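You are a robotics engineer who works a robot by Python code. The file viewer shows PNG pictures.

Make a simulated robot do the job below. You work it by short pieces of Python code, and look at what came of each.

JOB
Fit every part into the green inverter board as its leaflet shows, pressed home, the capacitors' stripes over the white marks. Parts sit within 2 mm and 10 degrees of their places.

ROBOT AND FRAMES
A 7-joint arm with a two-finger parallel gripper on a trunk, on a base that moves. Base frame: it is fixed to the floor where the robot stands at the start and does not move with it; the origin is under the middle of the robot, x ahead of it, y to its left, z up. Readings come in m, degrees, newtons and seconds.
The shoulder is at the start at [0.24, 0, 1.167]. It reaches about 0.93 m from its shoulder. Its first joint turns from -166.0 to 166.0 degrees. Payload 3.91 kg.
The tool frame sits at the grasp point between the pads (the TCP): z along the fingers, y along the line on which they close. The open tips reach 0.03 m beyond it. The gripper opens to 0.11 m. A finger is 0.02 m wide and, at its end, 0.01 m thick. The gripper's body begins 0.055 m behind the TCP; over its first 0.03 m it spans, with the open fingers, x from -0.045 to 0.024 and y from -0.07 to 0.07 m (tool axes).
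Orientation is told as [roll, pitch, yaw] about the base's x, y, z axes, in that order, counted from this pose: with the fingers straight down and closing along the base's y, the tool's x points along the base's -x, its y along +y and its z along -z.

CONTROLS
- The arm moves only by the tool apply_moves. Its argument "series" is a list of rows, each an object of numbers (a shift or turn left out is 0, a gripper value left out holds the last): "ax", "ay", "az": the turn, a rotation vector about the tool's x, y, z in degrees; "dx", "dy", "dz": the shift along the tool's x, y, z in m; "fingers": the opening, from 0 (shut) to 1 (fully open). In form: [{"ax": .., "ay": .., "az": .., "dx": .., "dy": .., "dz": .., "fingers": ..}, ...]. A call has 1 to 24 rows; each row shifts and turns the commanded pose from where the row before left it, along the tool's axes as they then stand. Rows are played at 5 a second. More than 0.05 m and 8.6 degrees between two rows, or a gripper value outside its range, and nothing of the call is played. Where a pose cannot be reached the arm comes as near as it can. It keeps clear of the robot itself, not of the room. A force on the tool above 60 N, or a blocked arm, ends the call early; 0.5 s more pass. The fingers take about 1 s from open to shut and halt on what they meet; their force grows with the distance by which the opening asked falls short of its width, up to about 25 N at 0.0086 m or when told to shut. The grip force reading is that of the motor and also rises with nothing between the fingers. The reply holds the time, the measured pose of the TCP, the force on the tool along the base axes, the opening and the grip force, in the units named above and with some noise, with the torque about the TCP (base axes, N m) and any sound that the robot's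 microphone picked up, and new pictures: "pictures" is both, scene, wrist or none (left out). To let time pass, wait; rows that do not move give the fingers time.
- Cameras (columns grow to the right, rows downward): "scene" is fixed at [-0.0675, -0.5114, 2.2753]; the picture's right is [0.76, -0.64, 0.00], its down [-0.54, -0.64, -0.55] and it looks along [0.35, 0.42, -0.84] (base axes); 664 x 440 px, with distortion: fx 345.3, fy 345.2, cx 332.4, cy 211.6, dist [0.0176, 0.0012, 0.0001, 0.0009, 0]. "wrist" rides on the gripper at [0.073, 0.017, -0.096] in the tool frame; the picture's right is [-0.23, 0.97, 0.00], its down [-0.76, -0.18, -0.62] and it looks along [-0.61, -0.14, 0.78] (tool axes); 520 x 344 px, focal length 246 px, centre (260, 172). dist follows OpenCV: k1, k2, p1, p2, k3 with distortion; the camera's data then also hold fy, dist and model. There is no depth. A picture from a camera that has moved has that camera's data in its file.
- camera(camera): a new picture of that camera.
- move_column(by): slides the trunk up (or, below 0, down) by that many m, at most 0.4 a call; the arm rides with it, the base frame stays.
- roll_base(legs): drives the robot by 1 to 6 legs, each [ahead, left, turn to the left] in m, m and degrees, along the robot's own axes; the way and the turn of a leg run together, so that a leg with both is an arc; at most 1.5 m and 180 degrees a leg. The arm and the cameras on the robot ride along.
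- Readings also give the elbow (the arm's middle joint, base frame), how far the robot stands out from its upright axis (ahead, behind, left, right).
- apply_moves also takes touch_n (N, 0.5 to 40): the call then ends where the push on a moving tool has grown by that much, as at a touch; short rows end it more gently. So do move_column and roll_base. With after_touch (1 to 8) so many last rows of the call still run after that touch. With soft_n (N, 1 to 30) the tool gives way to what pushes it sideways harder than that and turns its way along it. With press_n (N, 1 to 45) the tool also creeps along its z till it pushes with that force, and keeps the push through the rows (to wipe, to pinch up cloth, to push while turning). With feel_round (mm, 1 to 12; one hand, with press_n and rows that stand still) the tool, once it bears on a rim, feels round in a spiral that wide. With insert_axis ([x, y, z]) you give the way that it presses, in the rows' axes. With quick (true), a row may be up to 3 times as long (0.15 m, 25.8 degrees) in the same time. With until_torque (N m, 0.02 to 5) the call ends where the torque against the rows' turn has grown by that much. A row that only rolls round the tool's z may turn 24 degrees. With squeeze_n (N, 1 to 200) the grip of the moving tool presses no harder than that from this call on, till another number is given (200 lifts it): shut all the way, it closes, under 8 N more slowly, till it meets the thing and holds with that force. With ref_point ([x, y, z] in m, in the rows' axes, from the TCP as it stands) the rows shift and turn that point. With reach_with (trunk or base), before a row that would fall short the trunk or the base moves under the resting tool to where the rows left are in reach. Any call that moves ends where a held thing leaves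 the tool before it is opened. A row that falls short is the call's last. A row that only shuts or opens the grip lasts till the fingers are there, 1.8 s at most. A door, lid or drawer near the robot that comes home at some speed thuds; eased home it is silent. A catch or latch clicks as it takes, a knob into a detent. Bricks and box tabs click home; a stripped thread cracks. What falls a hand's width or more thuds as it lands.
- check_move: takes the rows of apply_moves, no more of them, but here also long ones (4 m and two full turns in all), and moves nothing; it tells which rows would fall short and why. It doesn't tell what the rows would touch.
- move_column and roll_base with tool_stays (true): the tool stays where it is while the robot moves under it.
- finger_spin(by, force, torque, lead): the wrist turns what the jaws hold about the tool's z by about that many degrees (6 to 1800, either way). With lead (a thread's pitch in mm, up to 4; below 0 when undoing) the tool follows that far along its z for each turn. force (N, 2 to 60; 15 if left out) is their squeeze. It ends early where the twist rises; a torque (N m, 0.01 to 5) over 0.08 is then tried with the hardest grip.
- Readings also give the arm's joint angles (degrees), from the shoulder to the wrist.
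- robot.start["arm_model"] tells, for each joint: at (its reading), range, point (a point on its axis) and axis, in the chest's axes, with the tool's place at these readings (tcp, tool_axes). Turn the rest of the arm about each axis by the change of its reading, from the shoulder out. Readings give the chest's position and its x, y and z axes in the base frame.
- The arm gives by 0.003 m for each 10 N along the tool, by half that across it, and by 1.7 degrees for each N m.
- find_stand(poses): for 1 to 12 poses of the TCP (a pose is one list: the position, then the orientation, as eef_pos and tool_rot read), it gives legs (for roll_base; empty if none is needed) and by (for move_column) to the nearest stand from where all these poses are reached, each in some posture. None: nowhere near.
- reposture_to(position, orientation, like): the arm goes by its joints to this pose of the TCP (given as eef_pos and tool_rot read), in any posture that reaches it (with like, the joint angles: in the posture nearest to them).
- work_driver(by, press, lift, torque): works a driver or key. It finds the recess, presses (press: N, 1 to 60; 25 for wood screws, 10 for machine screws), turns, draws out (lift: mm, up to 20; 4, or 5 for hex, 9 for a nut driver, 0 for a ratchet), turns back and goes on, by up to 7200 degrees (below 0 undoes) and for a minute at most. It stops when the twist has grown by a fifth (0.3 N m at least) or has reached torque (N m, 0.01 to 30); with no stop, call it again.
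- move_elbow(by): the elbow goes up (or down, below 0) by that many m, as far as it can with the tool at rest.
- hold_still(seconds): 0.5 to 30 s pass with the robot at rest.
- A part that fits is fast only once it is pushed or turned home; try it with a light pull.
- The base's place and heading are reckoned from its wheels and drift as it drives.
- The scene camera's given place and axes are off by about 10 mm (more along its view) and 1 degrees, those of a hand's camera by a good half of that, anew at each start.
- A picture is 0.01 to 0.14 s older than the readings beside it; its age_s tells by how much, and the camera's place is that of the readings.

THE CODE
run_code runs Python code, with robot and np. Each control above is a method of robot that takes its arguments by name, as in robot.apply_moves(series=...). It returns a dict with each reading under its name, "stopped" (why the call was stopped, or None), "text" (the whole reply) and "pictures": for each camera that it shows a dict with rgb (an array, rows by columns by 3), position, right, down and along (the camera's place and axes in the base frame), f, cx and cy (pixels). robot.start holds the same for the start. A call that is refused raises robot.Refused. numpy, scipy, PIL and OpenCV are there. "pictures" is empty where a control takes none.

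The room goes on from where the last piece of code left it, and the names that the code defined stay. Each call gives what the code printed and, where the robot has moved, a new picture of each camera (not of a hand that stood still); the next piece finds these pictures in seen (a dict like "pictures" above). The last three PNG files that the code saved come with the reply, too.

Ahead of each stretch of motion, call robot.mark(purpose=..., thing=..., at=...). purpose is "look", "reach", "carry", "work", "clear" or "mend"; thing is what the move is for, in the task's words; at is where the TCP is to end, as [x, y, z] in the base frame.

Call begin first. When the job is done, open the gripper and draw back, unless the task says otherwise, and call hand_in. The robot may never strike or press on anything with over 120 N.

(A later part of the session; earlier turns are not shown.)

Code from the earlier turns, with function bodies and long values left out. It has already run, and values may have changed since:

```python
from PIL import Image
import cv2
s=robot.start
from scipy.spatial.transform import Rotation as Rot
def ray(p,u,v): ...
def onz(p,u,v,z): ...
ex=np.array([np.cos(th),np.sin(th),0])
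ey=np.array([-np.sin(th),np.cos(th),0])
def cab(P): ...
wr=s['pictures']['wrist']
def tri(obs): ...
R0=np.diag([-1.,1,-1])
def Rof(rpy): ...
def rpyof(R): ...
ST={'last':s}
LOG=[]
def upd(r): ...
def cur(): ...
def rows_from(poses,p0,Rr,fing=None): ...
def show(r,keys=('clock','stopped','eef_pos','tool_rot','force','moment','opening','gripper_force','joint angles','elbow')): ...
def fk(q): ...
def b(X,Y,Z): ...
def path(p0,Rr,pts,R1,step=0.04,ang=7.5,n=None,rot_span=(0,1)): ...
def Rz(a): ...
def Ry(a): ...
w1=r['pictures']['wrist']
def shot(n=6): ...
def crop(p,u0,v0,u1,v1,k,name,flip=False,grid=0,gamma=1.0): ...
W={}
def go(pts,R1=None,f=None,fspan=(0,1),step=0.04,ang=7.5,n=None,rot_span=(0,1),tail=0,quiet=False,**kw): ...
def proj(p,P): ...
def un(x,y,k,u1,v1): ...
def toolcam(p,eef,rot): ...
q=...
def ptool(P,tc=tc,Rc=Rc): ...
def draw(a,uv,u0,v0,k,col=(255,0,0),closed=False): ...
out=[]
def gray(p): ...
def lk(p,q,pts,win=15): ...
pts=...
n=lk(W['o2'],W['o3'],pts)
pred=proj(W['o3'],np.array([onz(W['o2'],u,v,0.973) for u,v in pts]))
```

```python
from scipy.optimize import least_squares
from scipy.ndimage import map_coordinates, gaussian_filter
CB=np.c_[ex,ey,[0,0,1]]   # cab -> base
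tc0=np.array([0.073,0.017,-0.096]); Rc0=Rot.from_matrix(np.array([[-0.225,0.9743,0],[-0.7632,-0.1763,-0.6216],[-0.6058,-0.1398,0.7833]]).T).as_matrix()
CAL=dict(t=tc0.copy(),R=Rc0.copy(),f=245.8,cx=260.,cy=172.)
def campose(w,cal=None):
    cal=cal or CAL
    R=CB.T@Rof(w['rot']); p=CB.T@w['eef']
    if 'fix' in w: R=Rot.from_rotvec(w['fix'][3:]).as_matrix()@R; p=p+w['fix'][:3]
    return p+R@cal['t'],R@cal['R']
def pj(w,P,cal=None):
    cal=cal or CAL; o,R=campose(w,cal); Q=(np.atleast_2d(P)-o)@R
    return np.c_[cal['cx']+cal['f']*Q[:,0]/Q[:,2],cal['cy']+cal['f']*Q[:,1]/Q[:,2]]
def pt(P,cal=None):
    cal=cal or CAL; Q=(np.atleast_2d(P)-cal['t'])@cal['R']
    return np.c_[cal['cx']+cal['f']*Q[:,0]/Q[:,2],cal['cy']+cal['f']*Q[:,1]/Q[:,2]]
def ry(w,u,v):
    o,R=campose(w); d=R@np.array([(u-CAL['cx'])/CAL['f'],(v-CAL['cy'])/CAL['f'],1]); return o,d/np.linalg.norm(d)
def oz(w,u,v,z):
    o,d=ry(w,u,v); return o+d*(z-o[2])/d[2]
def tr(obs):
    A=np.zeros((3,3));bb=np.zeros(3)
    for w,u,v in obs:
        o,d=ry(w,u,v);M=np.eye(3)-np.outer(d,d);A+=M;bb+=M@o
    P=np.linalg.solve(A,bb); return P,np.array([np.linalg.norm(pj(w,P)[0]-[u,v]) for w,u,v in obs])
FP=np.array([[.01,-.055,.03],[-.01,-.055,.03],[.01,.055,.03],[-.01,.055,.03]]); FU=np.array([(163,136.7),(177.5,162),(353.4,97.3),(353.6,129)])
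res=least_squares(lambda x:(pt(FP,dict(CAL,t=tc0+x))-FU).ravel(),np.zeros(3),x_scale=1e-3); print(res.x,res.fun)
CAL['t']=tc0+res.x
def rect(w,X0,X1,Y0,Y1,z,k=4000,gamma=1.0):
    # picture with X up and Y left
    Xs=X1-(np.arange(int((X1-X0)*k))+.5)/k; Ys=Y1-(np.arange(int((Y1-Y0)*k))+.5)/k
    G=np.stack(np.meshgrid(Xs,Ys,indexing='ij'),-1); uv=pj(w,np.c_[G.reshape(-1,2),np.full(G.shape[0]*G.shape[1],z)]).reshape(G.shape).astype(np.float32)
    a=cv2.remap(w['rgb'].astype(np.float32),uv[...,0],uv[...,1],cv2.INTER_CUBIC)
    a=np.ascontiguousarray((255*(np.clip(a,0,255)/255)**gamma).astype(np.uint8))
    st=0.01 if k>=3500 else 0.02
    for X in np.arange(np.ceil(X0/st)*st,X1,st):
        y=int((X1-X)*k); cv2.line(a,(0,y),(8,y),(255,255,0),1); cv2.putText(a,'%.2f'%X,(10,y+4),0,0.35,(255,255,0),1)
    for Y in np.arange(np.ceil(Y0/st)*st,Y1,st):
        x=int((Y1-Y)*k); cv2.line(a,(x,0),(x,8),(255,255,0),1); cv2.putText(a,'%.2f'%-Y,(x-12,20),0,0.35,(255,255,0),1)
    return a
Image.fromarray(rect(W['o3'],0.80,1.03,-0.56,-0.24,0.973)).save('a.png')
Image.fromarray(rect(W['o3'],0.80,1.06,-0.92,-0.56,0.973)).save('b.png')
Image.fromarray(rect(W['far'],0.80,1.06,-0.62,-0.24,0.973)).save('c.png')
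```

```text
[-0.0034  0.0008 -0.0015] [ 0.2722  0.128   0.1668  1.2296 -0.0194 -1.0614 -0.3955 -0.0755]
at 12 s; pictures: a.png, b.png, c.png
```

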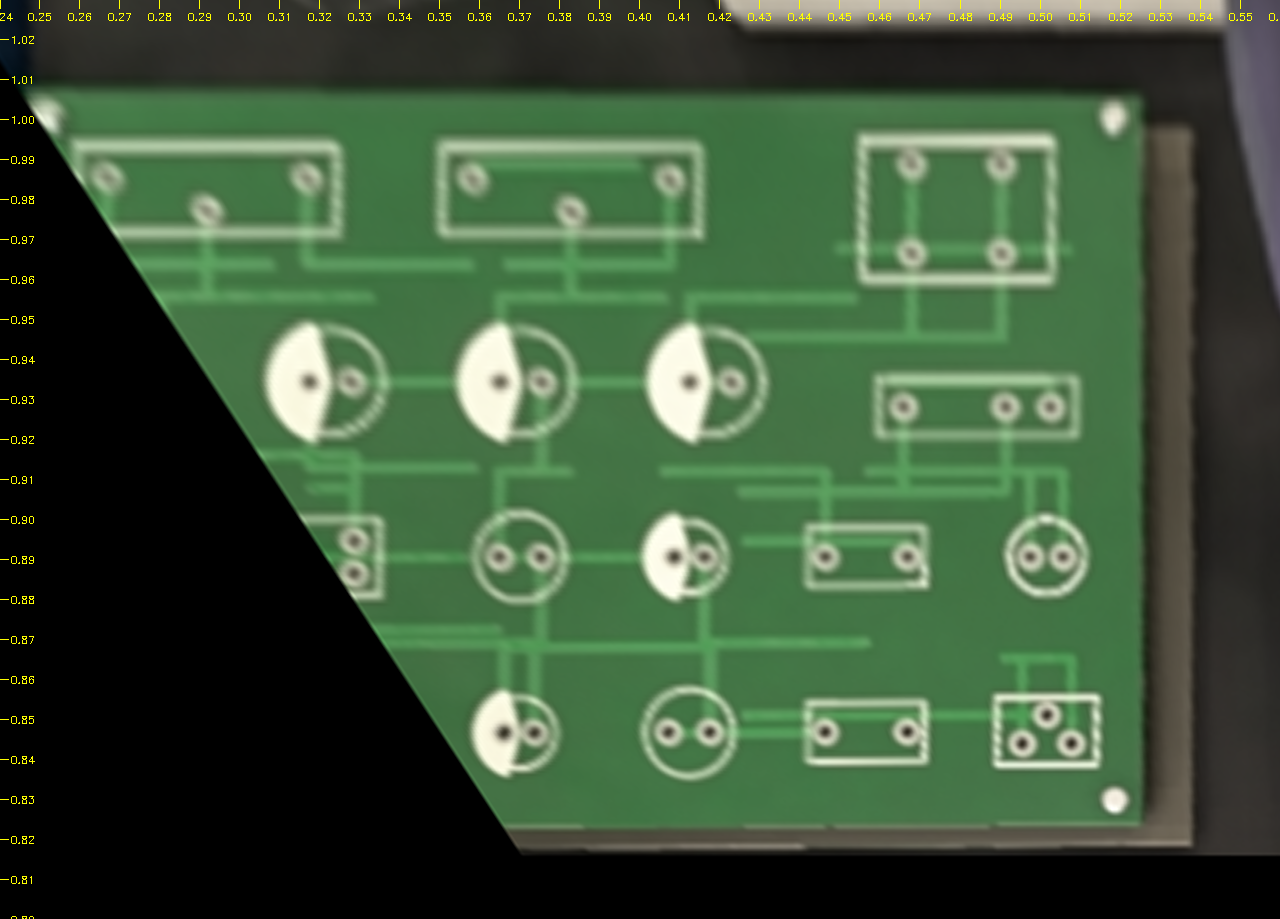

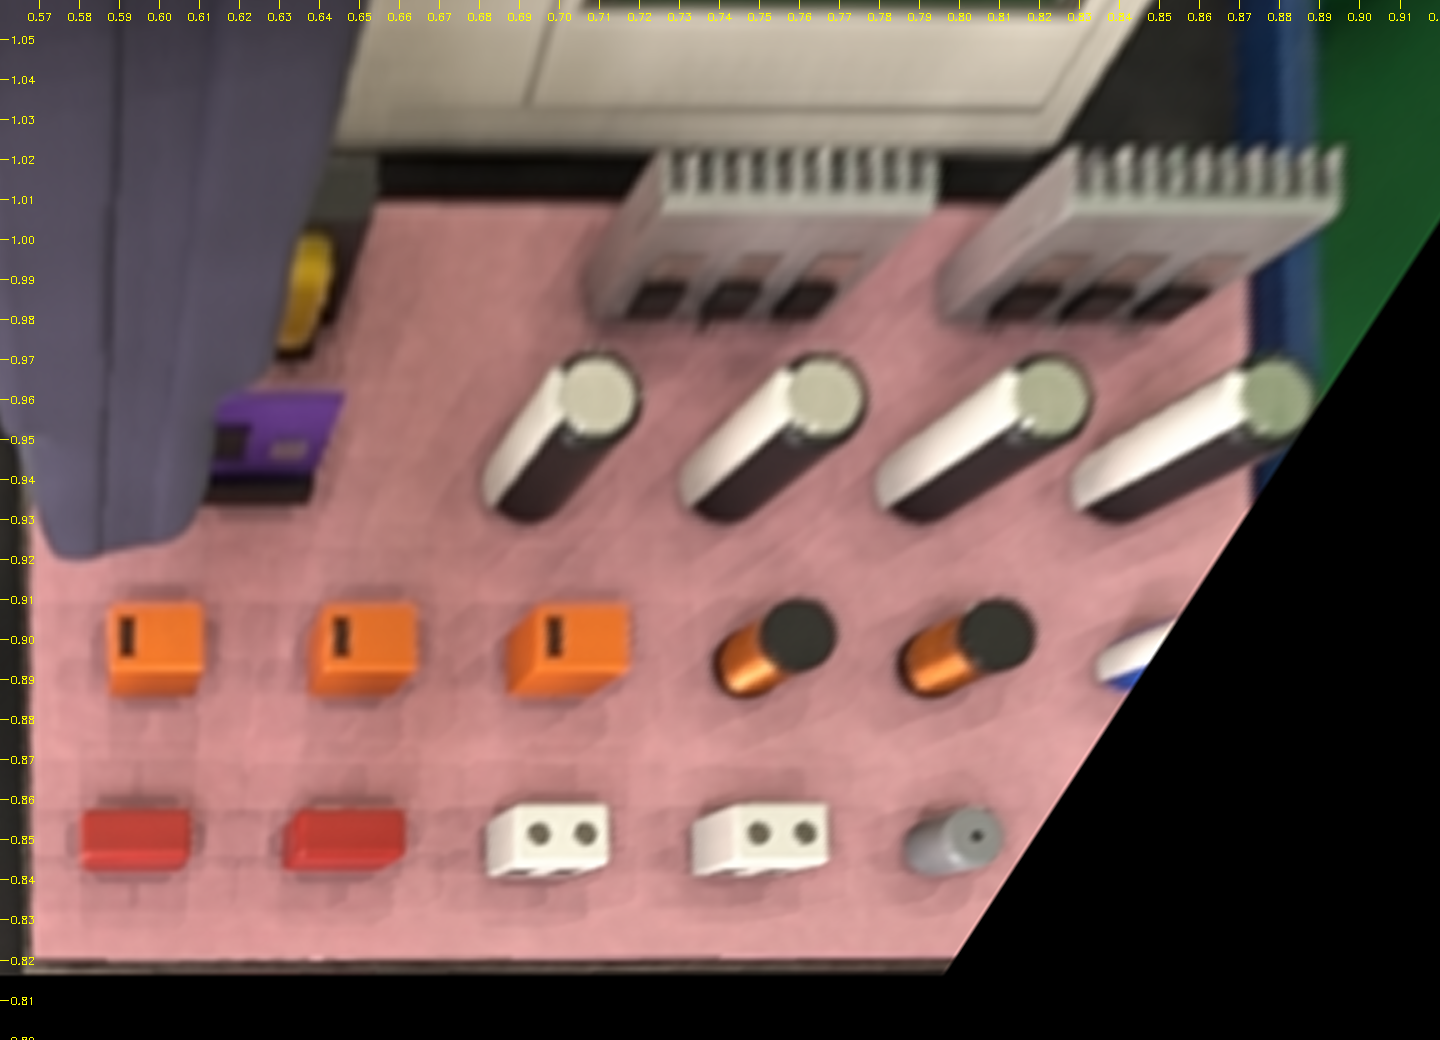

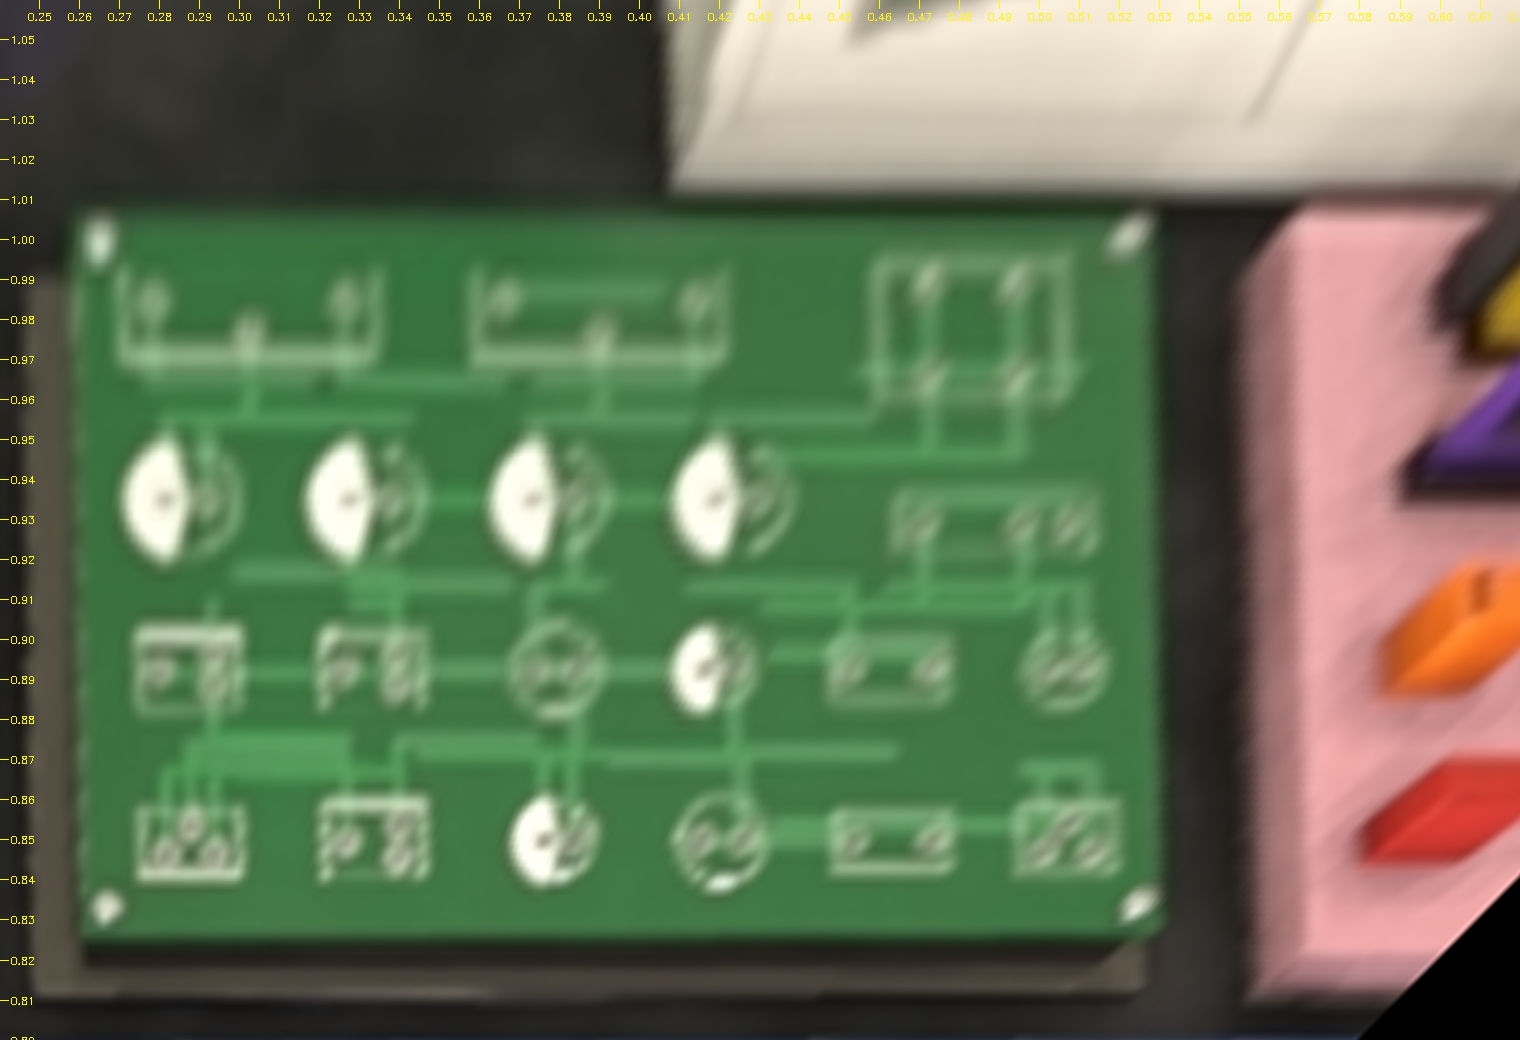

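```python
RW=Rz(18.9)@R0
robot.mark(purpose='reach',thing='transformer',at=list(map(float,b(0.98,-0.615,1.01))))
r=go(b(0.945,-0.60,1.085),RW,f=0.55,step=0.025,ang=4,tail=2)
W['t1']=shot(8)
crop(W['t1'],0,0,520,260,3,'a.png',flip=True)
```

```text
{'clock': 13.4, 'stopped': None, 'eef_pos': [1.0871, -0.2619, 1.0823], 'tool_rot': [-0.3, 0.2, 18.8], 'force': [0.0, 0.6, -0.3], 'moment': [-0.01, 0.01, 0.03], 'opening': 0.0611, 'gripper_force': 0.0, 'joint angles': [-68.0, 99.3, 77.3, 116.0, -104.2, -96.9, -68.5], 'elbow': [0.8309, -0.0151, 1.233]}
    ['mean force: [0.66, -0.3, -0.34]', "joints allow a turn about the tool's z of: [240.0, -110.0]"]
at 13 s; pictures: scene, wrist, a.png
```

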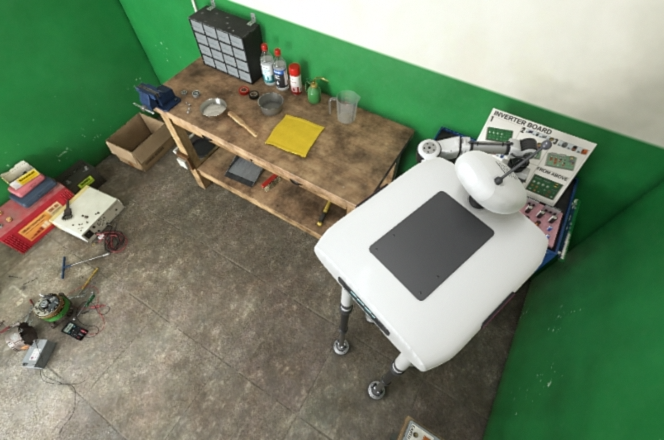

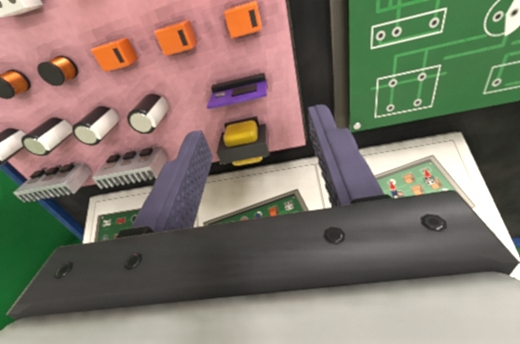

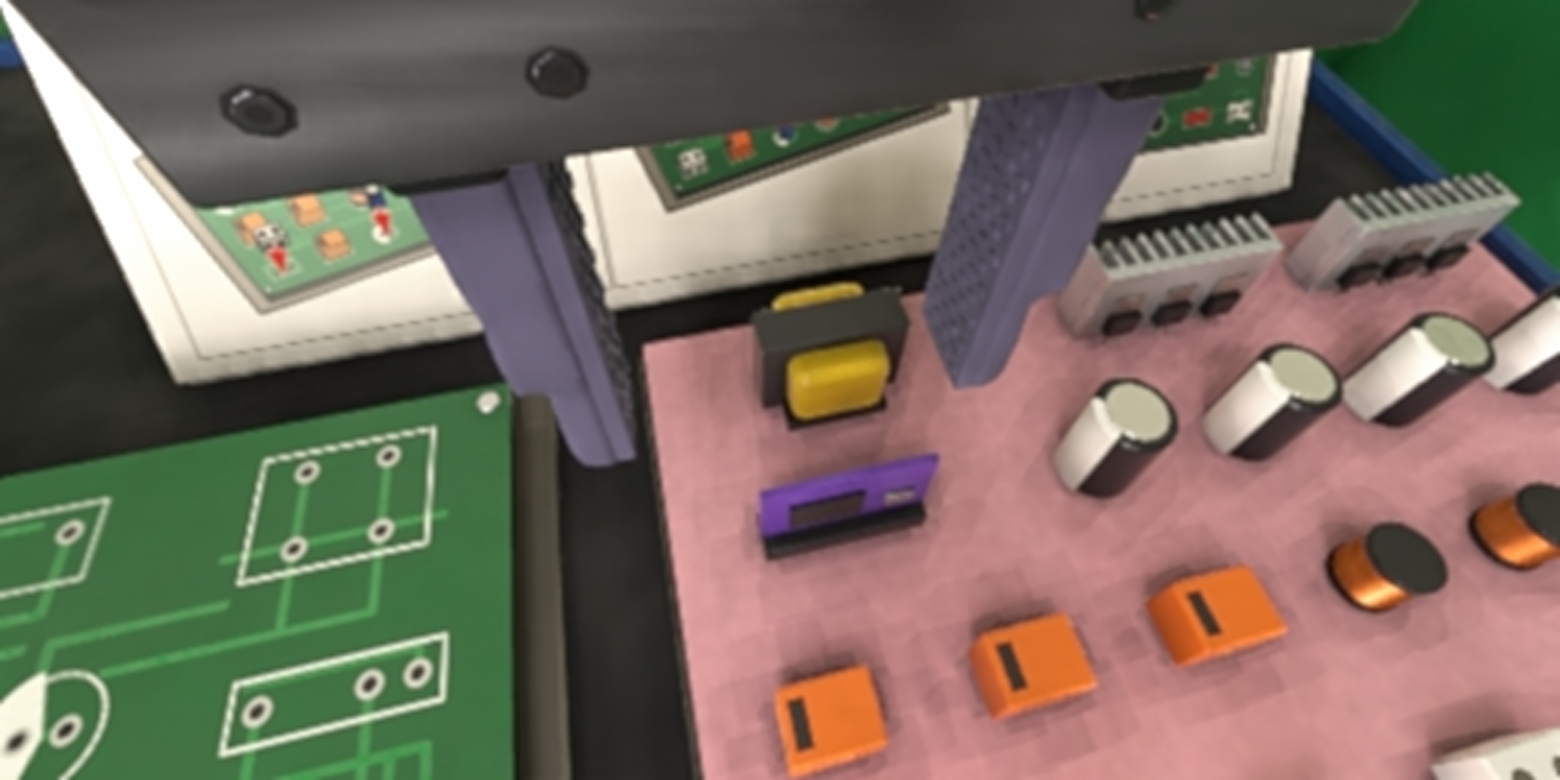

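```python
def snap(name,n=8,hold=True):
    if hold: upd(robot.hold_still(seconds=0.5))
    W[name]=shot(n); return W[name]
w=snap('t1b'); print(ST['last']['eef_pos'],ST['last']['tool_rot'],w['position'],W['t1']['position'])
print(lk(W['t1'],W['t1b'],pts[:3]*0+[(393,83),(422,77),(397,31)])-[(393,83),(422,77),(397,31)])
def r2c(x,y): return (1.03-y/4000,-0.24-x/4000)
H0={'hs1':[(107,177),(207,210),(306,178)],'hs2':[(473,178),(571,211),(670,178)],'tr':[(911,164),(1001,164),(912,253),(1001,253)],
 'bc2':[(310,381),(351,381)],'bc3':[(500,382),(541,382)],'bc4':[(690,382),(731,382)],'mod':[(903,406),(1005,406),(1050,406)],
 'rl2':[(297,557),(354,541),(354,573)],'in1':[(499,556),(541,556)],'bl1':[(674,556),(705,556)],'rd1':[(825,556),(907,556)],'bz':[(1030,556),(1063,556)],
 'bl2':[(504,733),(534,733)],'in2':[(668,732),(709,732)],'rd2':[(825,732),(907,732)],'te2':[(1022,743),(1071,743),(1047,715)]}
HOLE={k:np.array([r2c(*p) for p in v]) for k,v in H0.items()}
HOLE['bc1']=HOLE['bc2']+(HOLE['bc2']-HOLE['bc3']); HOLE['rl1']=HOLE['rl2']+[0,0.047]; HOLE['rl3']=HOLE['rl2']+[-0.044,0]
HOLE['te1']=HOLE['te2']+[0,0.224]
ZB=0.973
def patch(w,c,z,r=0.006,k=8000,ch=None):
    n=int(2*r*k)+1; g=(np.arange(n)-(n-1)/2)/k
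    G=np.stack(np.meshgrid(c[0]+g,c[1]+g,indexing='ij'),-1); uv=pj(w,np.c_[G.reshape(-1,2),np.full(n*n,z)]).reshape(n,n,2).astype(np.float32)
    if uv[...,0].min()<0 or uv[...,0].max()>519 or uv[...,1].min()<0 or uv[...,1].max()>343: return None,g
    im=w['rgb'].astype(np.float32); im=(im[...,0]+im[...,2])/2 if ch is None else im[...,ch]
    return cv2.remap(np.ascontiguousarray(im),uv[...,0],uv[...,1],cv2.INTER_CUBIC),g
def findhole(w,c,z,search=0.002):
    k=8000; a,g=patch(w,c,z,r=0.003+search,k=k)
    if a is None: return None
    gg=np.arange(-22,23)/k; rr=np.hypot(*np.meshgrid(gg,gg))
    m=(rr<0.0026).astype(np.float32); T=-np.exp(-rr**2/(2*0.0009**2)); T=((T-(T*m).sum()/m.sum())*m).astype(np.float32)
    cc=cv2.matchTemplate(a,T,cv2.TM_CCORR); i,j=np.unravel_index(cc.argmax(),cc.shape)
    if i in(0,cc.shape[0]-1) or j in(0,cc.shape[1]-1): return None
    di=0.5*(cc[i-1,j]-cc[i+1,j])/(cc[i-1,j]-2*cc[i,j]+cc[i+1,j]); dj=0.5*(cc[i,j-1]-cc[i,j+1])/(cc[i,j-1]-2*cc[i,j]+cc[i,j+1])
    sub=a[i:i+45,j:j+45]; sm=sub[m>0]; ncc=np.corrcoef(sm,T[m>0])[0,1]
    P=np.array([c[0]+g[i+22]+di/k,c[1]+g[j+22]+dj/k,z])
    ring=sub[(rr>0.0016)&(rr<0.0024)].mean(); con=ring-sub[rr<0.0005].mean()
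    return P,pj(w,P)[0],ncc,con,ring
for nm in ['o3','t1b']:
    for k,v in HOLE.items():
        for i,c in enumerate(v):
            h=findhole(W[nm],c,ZB,0.003)
            if h is not None and h[2]>0.5: print(nm,k,i,np.round((h[0][:2]-c)*1000,2),np.round(h[1],2),np.round(h[2:],2))
```

```text
[1.087, -0.2619, 1.0822] [-0.2, 0.0, 19.0] [ 1.0143 -0.2694  1.1778] [ 1.0144 -0.2693  1.178 ]
[[0.1784 0.3329]
 [0.1277 0.3761]
 [0.2794 0.3424]]
o3 hs2 0 [-0.38  0.1 ] [440.4  164.81] [  0.67  26.03 153.53]
o3 hs2 1 [-0.28 -0.12] [423.28 159.51] [  0.78  36.41 163.66]
o3 tr 2 [-0.09  0.08] [355.99 152.57] [  0.91  42.14 167.16]
o3 bc2 0 [-0.21  0.03] [497.31 128.53] [  0.95  83.11 182.1 ]
o3 bc3 0 [-0.02 -0.11] [454.82 128.53] [  0.94  78.63 180.91]
o3 bc4 0 [-0.08  0.03] [412.54 128.51] [  0.95  84.78 185.42]
o3 mod 0 [-0.24 -0.16] [366.27 123.57] [  0.93  57.15 167.2 ]
o3 mod 1 [-0.27 -0.2 ] [343.11 123.56] [  0.96  61.34 168.97]
o3 mod 2 [-0.28 -0.14] [332.97 123.56] [  0.97  60.99 168.66]
o3 in1 0 [-0.25 -0.13] [476.4   89.78] [  0.95  75.19 163.24]
o3 in1 1 [-0.28  0.03] [466.18  89.75] [  0.95  83.3  161.91]
o3 bl1 0 [-0.21 -0.09] [433.08  89.84] [  0.96 109.73 178.68]
o3 bl1 1 [-0.25  0.14] [425.64  89.81] [  0.96  82.87 166.88]
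o3 rd1 0 [-0.21 -0.06] [395.68  89.87] [  0.97  84.63 167.6 ]
o3 rd1 1 [-0.2  -0.18] [375.23  89.9 ] [  0.98  86.64 172.91]
o3 bz 0 [-0.21 -0.1 ] [344.82  89.9 ] [  0.97  95.7  179.06]
o3 bz 1 [-0.2  -0.01] [336.73  89.92] [  0.98  95.91 179.61]
o3 bl2 0 [ 0.06 -0.05] [501.9   41.22] [  0.95 115.57 165.72]
o3 bl2 1 [ 0.07 -0.12] [493.46  41.23] [  0.97 103.7  160.11]
o3 in2 0 [-0.09 -0.13] [456.1   41.36] [  0.98 112.1  174.05]
o3 in2 1 [-0.04 -0.23] [444.55  41.42] [  0.98 118.44 175.06]
o3 rd2 0 [-0.   -0.05] [412.43  41.49] [  0.98 124.33 176.41]
o3 rd2 1 [ 0.03 -0.12] [389.51  41.54] [  0.98 135.95 179.59]
o3 te2 0 [-0.18 -0.08] [358.35  37.85] [  0.98 135.68 182.85]
o3 te2 1 [-0.11 -0.11] [344.53  37.94] [  0.99 138.39 182.12]
o3 te2 2 [-0.04 -0.01] [349.59  46.69] [  0.99 129.59 182.12]
t1b hs2 2 [-1.09  0.67] [496.25  82.27] [  0.97  91.53 166.6 ]
t1b tr 0 [-0.64 -0.02] [417.21 102.36] [  0.98 103.93 173.89]
t1b tr 1 [-0.74 -0.13] [390.09 107.68] [  0.98 103.96 173.26]
t1b tr 2 [-0.84  0.18] [421.65  76.75] [  0.97 113.83 179.01]
t1b tr 3 [-0.85 -0.17] [392.66  82.91] [  0.98 115.   179.49]
t1b bc4 1 [-1.22  0.34] [497.73  16.52] [  0.96 131.56 177.69]
t1b mod 0 [-1.35 -0.05] [434.04  22.54] [  0.96 133.72 186.23]
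t1b mod 1 [-1.28 -0.26] [396.54  31.67] [  0.96 130.28 185.98]
t1b mod 2 [-1.28 -0.32] [380.53  35.52] [  0.96 127.08 183.55]
at 14 s; pictures: scene, wrist
```

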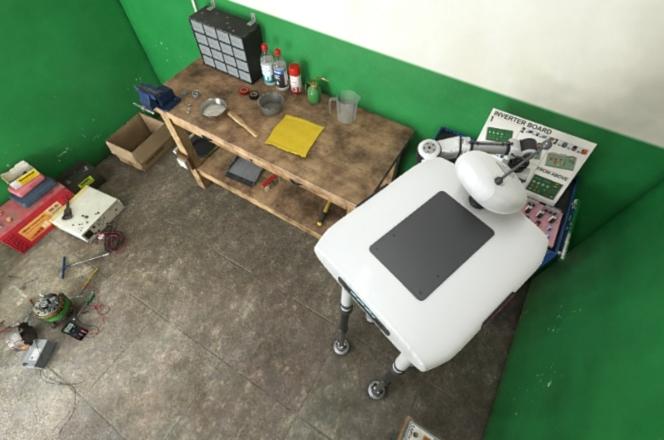

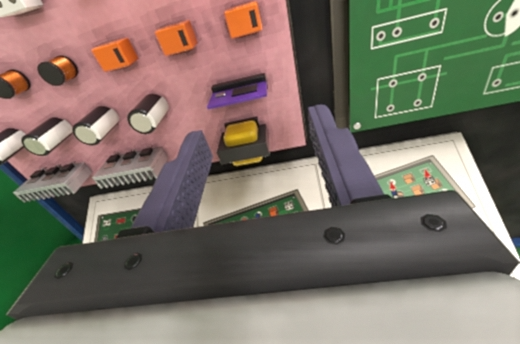

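```python
OBS={}   # view -> {(part,i):(u,v)}
def detect(nm,keys=None,search=0.002,z=None,thr=0.88,verbose=False):
    w=W[nm]; o={}
    for k,v in HOLE.items():
        if keys is not None and k not in keys: continue
        for i,c in enumerate(v):
            h=findhole(w,c,ZB if z is None else z,search)
            if h is not None and h[2]>thr and h[3]>35 and h[4]>120:
                o[(k,i)]=h[1]
                if verbose: print(k,i,np.round((h[0][:2]-c)*1000,2),np.round(h[1],2),np.round(h[2:],2))
    OBS[nm]=o; return o
detect('o3',search=0.003); detect('t1b',search=0.003)
crop(W['t1b'],170,60,330,180,9,'a.png',grid=10,gamma=0.7)
crop(W['t1b'],0,0,280,210,5,'b.png',grid=20,gamma=0.8)
crop(W['o3'],0,20,280,200,5,'c.png',grid=20,gamma=0.8)
```

```text
at 14 s; pictures: a.png, b.png, c.png
```

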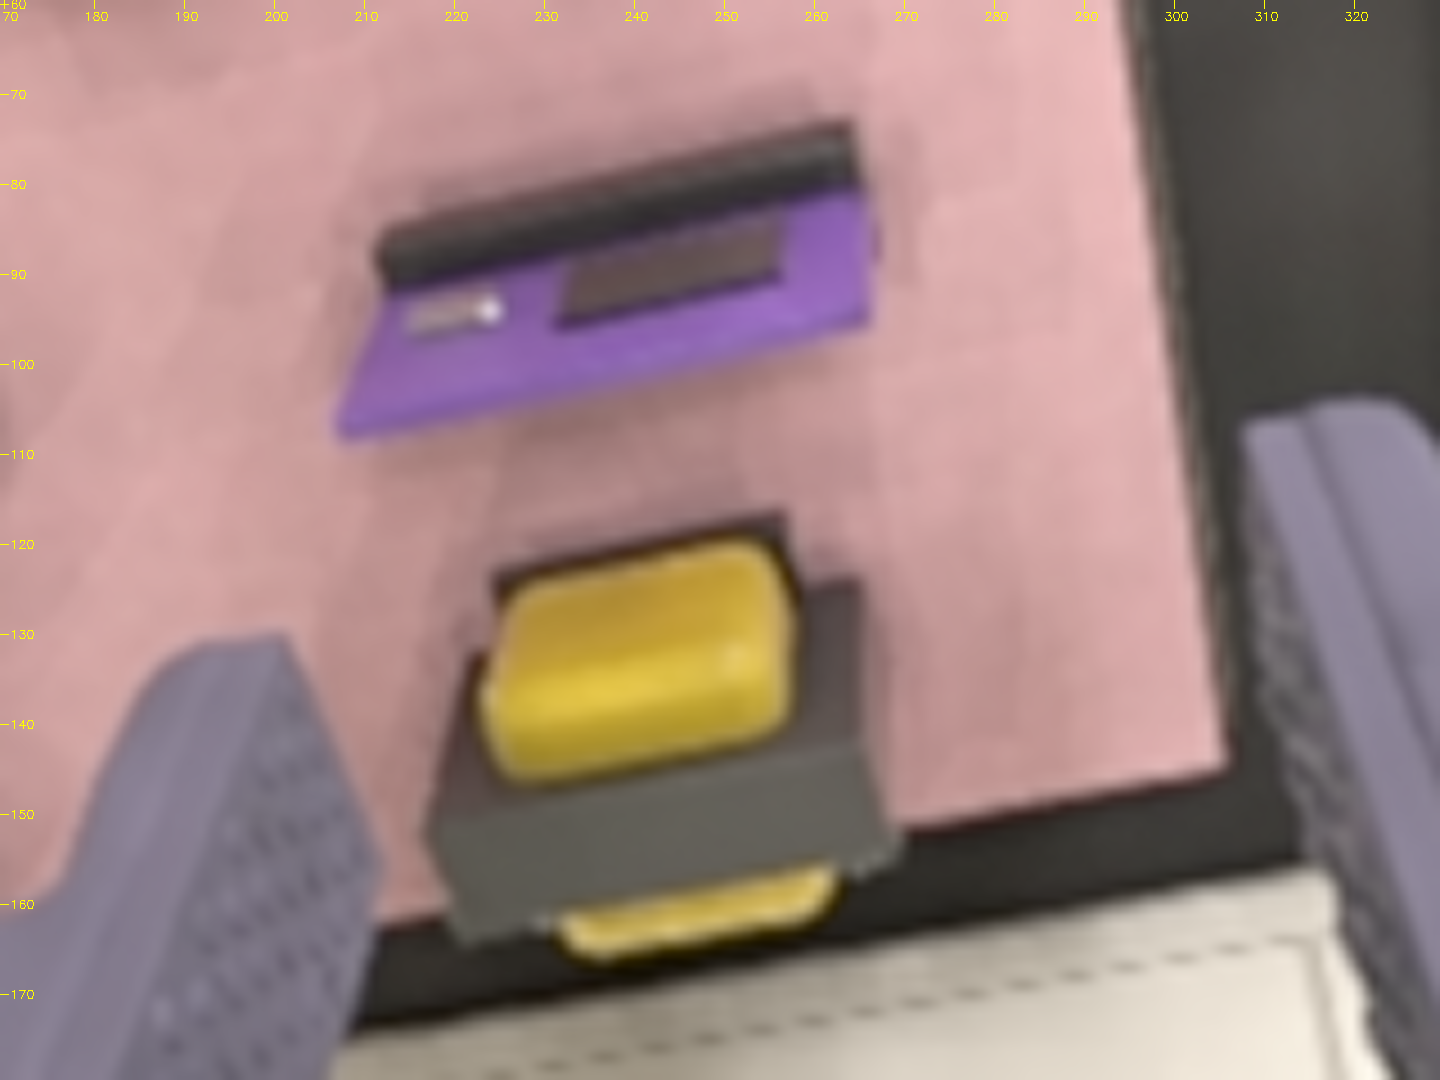

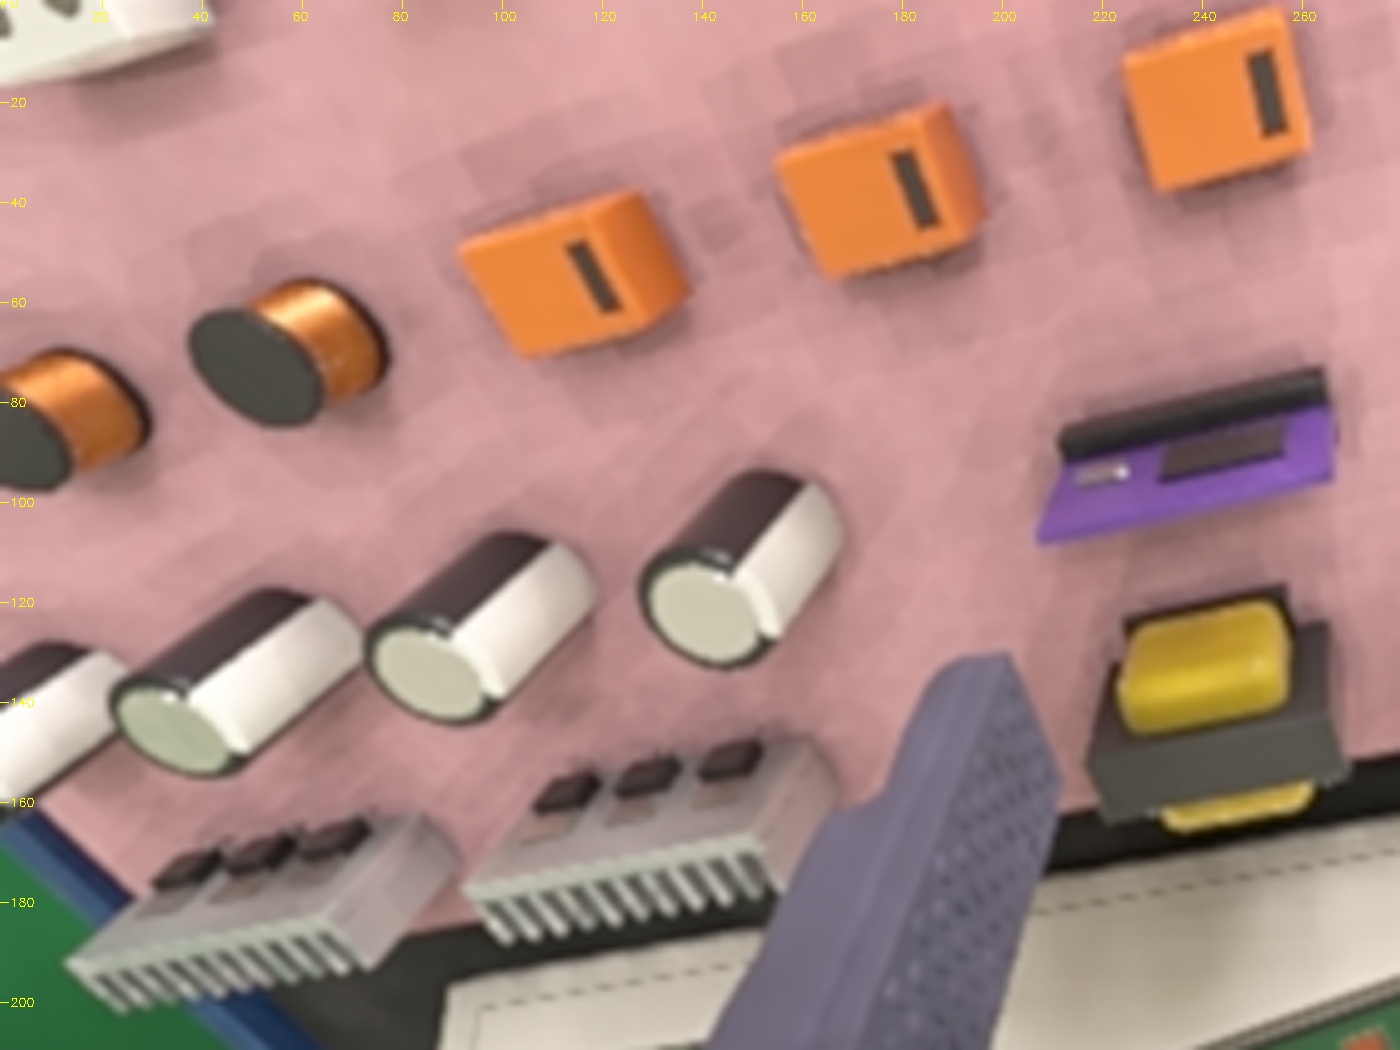

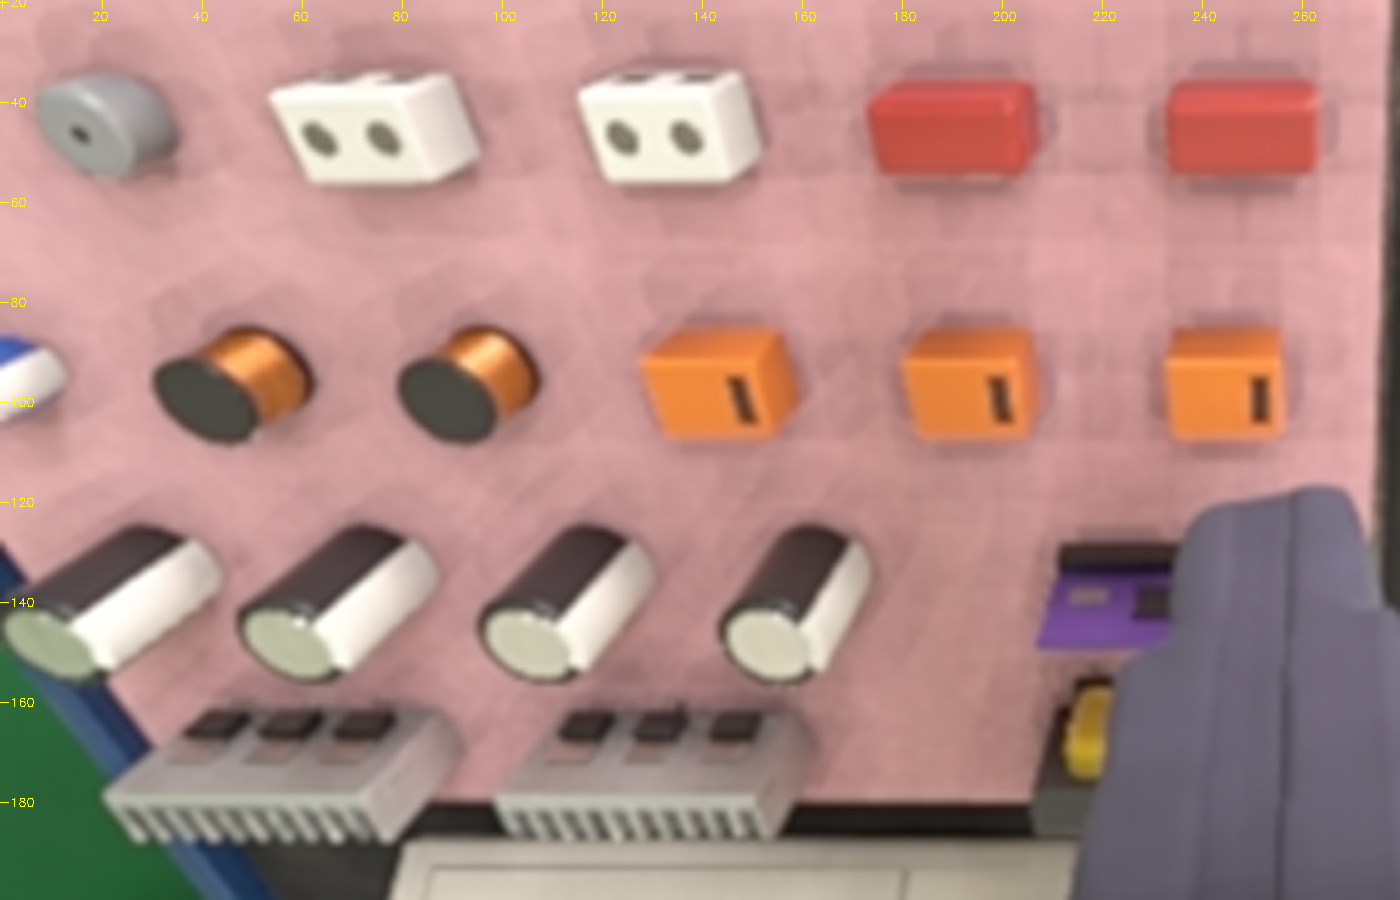

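```python
def px(x,y,k,u0,v0): return np.array([u0+x/k-.5,v0+y/k-.5])
FE={}
def addf(n,view,uv): FE.setdefault(n,{})[view]=np.array(uv,float)
for n,a,c in [('rl1',(1266,93),(1261,399)),('rl2',(915,190),(1001,399)),('rl3',(594,277),(742,399)),('in1',(257,367),(448,400)),('c1',(704,610),(768,643)),('c2',(428,671),(528,643)),('c3',(175,730),(288,643)),
              ('modc',(1037,544),(1037,649)),('hsA',(463,888),(494,796)),('hsB',(65,963),(102,796)),('trb',(1102,823),(1033,833)),('trf',(1086,760),(1031,795))]:
    addf(n,'t1b',px(*a,5,0,0)); addf(n,'o3',px(*c,5,0,20))
FING=[(np.array([.01,-.055,.03]),(163,136.7)),(np.array([-.01,-.055,.03]),(177.5,162)),(np.array([.01,.055,.03]),(353.4,97.3)),(np.array([-.01,.055,.03]),(353.6,129)),
      (np.array([.01,-.03055,.03]),px(283,631,9,170,60)),(np.array([-.01,-.03055,.03]),px(383,862,9,170,60)),(np.array([.01,.03055,.03]),px(1241,423,9,170,60))]
TOUCH=[]
def ba(verbose=True,sp=0.0004,sr=0.1,apply=True):
    global ZB
    views=sorted(set([v for v in OBS if OBS[v]])|{v for f in FE.values() for v in f})
    hk=sorted({k for v in OBS.values() for k in v}); fk_=[n for n in FE if len(FE[n])>1]
    for v in views: W[v].pop('fix',None)
    F0=np.array([tr([(W[v],*uv) for v,uv in FE[n].items()])[0] for n in fk_]).reshape(-1,3)
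    Hh=np.array([HOLE[k][i] for k,i in hk]); hi={k:i for i,k in enumerate(hk)}
    nv,nh,nf=len(views),len(hk),len(fk_)
    def unpack(x):
        cal=dict(CAL,t=tc0+x[:3]*1e-3,R=Rot.from_rotvec(x[3:6]*1e-2).as_matrix()@Rc0,cx=259.5,cy=171.5)
        z=0.973+x[6]*1e-3; o=9
        fx=x[o:o+6*nv].reshape(nv,6)*np.r_[[sp]*3,[np.radians(sr)]*3]; o+=6*nv
        H=Hh+x[o:o+2*nh].reshape(nh,2)*1e-3; o+=2*nh
        F=F0+x[o:].reshape(nf,3)*1e-3
        return cal,z,fx,H,F
    def fun(x,split=False):
        cal,z,fx,H,F=unpack(x); R=[];per={}
        H3=np.c_[H,z+(H[:,0]-0.92)*x[7]*1e-3+(H[:,1]+0.39)*x[8]*1e-3]
        for j,v in enumerate(views):
            w=dict(rot=W[v]['rot'],eef=W[v]['eef'],fix=fx[j]); o=OBS.get(v,{}); rr=[]
            if o: rr.append(((pj(w,H3[[hi[k] for k in o]],cal)-np.array(list(o.values())))/0.15).ravel())
            ii=[i for i,n in enumerate(fk_) if v in FE[n]]
            if ii: rr.append(((pj(w,F[ii],cal)-np.array([FE[fk_[i]][v] for i in ii]))/0.35).ravel())
            R+=rr; per[v]=np.sqrt(np.mean(np.concatenate(rr)**2))
        R.append(((pt(np.array([f[0] for f in FING]),cal)-np.array([f[1] for f in FING]))/1.0).ravel())
        R.append(x[:3]/5); R.append(x[3:6]/1.0); R.append(x[7:9]/1.0); R.append(x[9:9+6*nv])
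        R.append(np.array([(z-t)/0.0003 for t in TOUCH]))
        return per if split else np.concatenate(R)
    res=least_squares(fun,np.zeros(9+6*nv+2*nh+3*nf),loss='soft_l1',f_scale=2.0)
    cal,z,fx,H,F=unpack(res.x); sd=np.sqrt(np.diag(np.linalg.pinv(res.jac.T@res.jac)))
    if verbose:
        print('t',res.x[:3],'+-',sd[:3],'rot deg',np.degrees(res.x[3:6]*1e-2),'+-',np.degrees(sd[3:6]*1e-2),'z',z,'+-',sd[6],'tilt',res.x[7:9])
        per=fun(res.x,True)
        for j,v in enumerate(views): print(v,len(OBS.get(v,{})),'rms %.2f'%per[v],np.round(fx[j,:3]*1e3,2),np.round(np.degrees(fx[j,3:]),2))
    if apply:
        CAL.update(cal); ZB=z
        for j,v in enumerate(views): W[v]['fix']=fx[j]
        d=np.mean(H-Hh,0)
        for k in HOLE:
            for i in range(len(HOLE[k])):
                HOLE[k][i]=H[hi[(k,i)]] if (k,i) in hi else HOLE[k][i]+d
    return dict(zip(fk_,F))
F=ba()
for n,P in F.items(): print(n,P)
for k in ['tr','mod','rd1','rd2','te2','hs2','bc4']: print(k,HOLE[k].round(4).tolist())
```

```text
t [-3.0627  1.8753 -0.7009] +- [0.8224 1.066  0.7577] rot deg [ 0.4609 -0.0832  0.0335] +- [0.3762 0.3226 0.2566] z 0.976647752196271 +- 2.212795972560627 tilt [-0.0152  0.0032]
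o3 24 rms 0.21 [-0.06 -0.21 -0.12] [0.   0.02 0.  ]
t1b 9 rms 0.19 [0.06 0.21 0.12] [-0.01 -0.02 -0.02]
rl1 [ 0.8938 -0.5918  0.9906]
rl2 [ 0.8941 -0.6416  0.99  ]
rl3 [ 0.8942 -0.6915  0.9899]
in1 [ 0.8941 -0.7475  0.991 ]
c1 [ 0.9395 -0.6931  1.0059]
c2 [ 0.9394 -0.7422  1.0064]
c3 [ 0.9404 -0.793   1.0051]
modc [ 0.94   -0.6378  1.0073]
hsA [ 0.9815 -0.7671  1.0054]
hsB [ 0.981  -0.8556  1.0062]
trb [ 0.9948 -0.6469  1.0026]
trf [ 0.9781 -0.6436  1.008 ]
tr [[0.9863, -0.4705], [0.9863, -0.4925], [0.9643, -0.4706], [0.9644, -0.4925]]
mod [[0.9264, -0.4687], [0.9265, -0.4937], [0.9265, -0.5047]]
rd1 [[0.8896, -0.4496], [0.8896, -0.4698]]
rd2 [[0.8466, -0.4498], [0.8466, -0.4698]]
te2 [[0.8437, -0.4979], [0.8438, -0.5099], [0.8508, -0.5039]]
hs2 [[0.984, -0.3619], [0.9757, -0.3864], [0.9822, -0.4114]]
bc4 [[0.9323, -0.4165], [0.9323, -0.4266]]
at 14 s; pictures: none, as the robot has not moved
```

```python
w=W['t1b']
for z in (1.002,1.005,1.008):
    print(z,[oz(w,*px(*c,9,170,60),z)[:2].round(4).tolist() for c in [(860,738),(424,822),(463,945),(905,852)]])
for z in (0.970,0.973,0.976,0.979):
    print(z,[oz(w,*px(*c,9,170,60),z)[:2].round(4).tolist() for c in [(860,577),(470,655),(785,511),(491,573),(852,118),(376,226)]])
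# foam edges in both views
o3=W['o3']
for z in (0.968,0.972,0.976):
    print(z,'t1b corner',oz(w,*px(1226,770,9,170,60),z),'o3 back edge',oz(o3,*px(900,803,5,0,20),z),'o3 modbase',oz(o3,*px(1060,544,5,0,20),z), 'left edge',oz(o3,*px(1378,300,5,0,20),z))
print(HOLE['tr'].mean(0))
```

```text
1.002 [[0.9808, -0.6024], [0.9809, -0.6453], [0.9959, -0.6464], [0.9944, -0.6009]]
1.005 [[0.979, -0.602], [0.9791, -0.6442], [0.9938, -0.6453], [0.9923, -0.6005]]
1.008 [[0.9772, -0.6017], [0.9773, -0.6431], [0.9917, -0.6442], [0.9903, -0.6002]]
0.97 [[0.981, -0.6022], [0.9809, -0.6451], [0.972, -0.6081], [0.9721, -0.6398], [0.9353, -0.5931], [0.935, -0.6391]]
0.973 [[0.9794, -0.6019], [0.9794, -0.6441], [0.9706, -0.6077], [0.9707, -0.639], [0.9344, -0.593], [0.9342, -0.6383]]
0.976 [[0.9779, -0.6016], [0.9778, -0.6432], [0.9691, -0.6074], [0.9693, -0.6381], [0.9335, -0.5928], [0.9333, -0.6374]]
0.979 [[0.9764, -0.6013], [0.9763, -0.6423], [0.9677, -0.607], [0.9678, -0.6373], [0.9327, -0.5926], [0.9324, -0.6366]]
0.968 t1b corner [ 1.0144 -0.5674  0.968 ] o3 back edge [ 1.0152 -0.6914  0.968 ] o3 modbase [ 0.9373 -0.6389  0.968 ] left edge [ 0.8824 -0.5686  0.968 ]
0.972 t1b corner [ 1.0118 -0.5677  0.972 ] o3 back edge [ 1.0118 -0.6896  0.972 ] o3 modbase [ 0.9351 -0.638   0.972 ] left edge [ 0.8811 -0.5688  0.972 ]
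0.976 t1b corner [ 1.0091 -0.5679  0.976 ] o3 back edge [ 1.0084 -0.6879  0.976 ] o3 modbase [ 0.933  -0.6371  0.976 ] left edge [ 0.8798 -0.569   0.976 ]
[ 0.9753 -0.4815]
at 14 s; pictures: none, as the robot has not moved
```

```python
def cpos(): return CB.T@np.array(ST['last']['eef_pos'])
def B(P): return CB@np.array(P,float)
def mark(purpose,thing,P): robot.mark(purpose=purpose,thing=thing,at=[float(x) for x in B(P)])
def brief(r):
    F=CB.T@np.array(r['force']); M=CB.T@np.array(r['moment'])
    print('t',r['clock'],'pos',cpos().round(4),'rot',r['tool_rot'],'F',F.round(1),'M',M.round(2),'open',r['opening'],'grip',r['gripper_force'],'stop',r['stopped'])
    extra=[l for l in r['text'].split('\n') if l.split(':')[0] not in ('clock','eef_pos','tool_rot','force','moment','opening','gripper_force','joint angles','elbow','trunk travel left (down, up)','robot x, y, heading','stands out','chest position','chest axes',"joints allow a turn about the tool's z of")]
    if extra: print('   ',extra)
def mv(pts,R1=None,**kw):
    if np.ndim(pts)==1: pts=[pts]
    r=go([B(p) for p in pts],R1,quiet=True,**kw); brief(r); return r
mark('reach','transformer',(0.985,-0.6225,1.014))
r=mv([(0.975,-0.618,1.068),(0.985,-0.6225,1.045),(0.985,-0.6225,1.014)],RW,step=0.015,tail=3,f=0.52)
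w=snap('t2',hold=False)
crop(w,130,40,390,220,5,'a.png',grid=20,gamma=0.8)
```

```text
t 16.7 pos [ 0.9857 -0.6233  1.0165] rot [0.1, 0.0, 19.0] F [ 0.2  0.3 -0.2] M [-0.02  0.02 -0.02] open 0.0579 grip 0.1 stop None
    ['mean force: [0.26, 0.06, -0.28]']
at 17 s; pictures: scene, wrist, a.png
```

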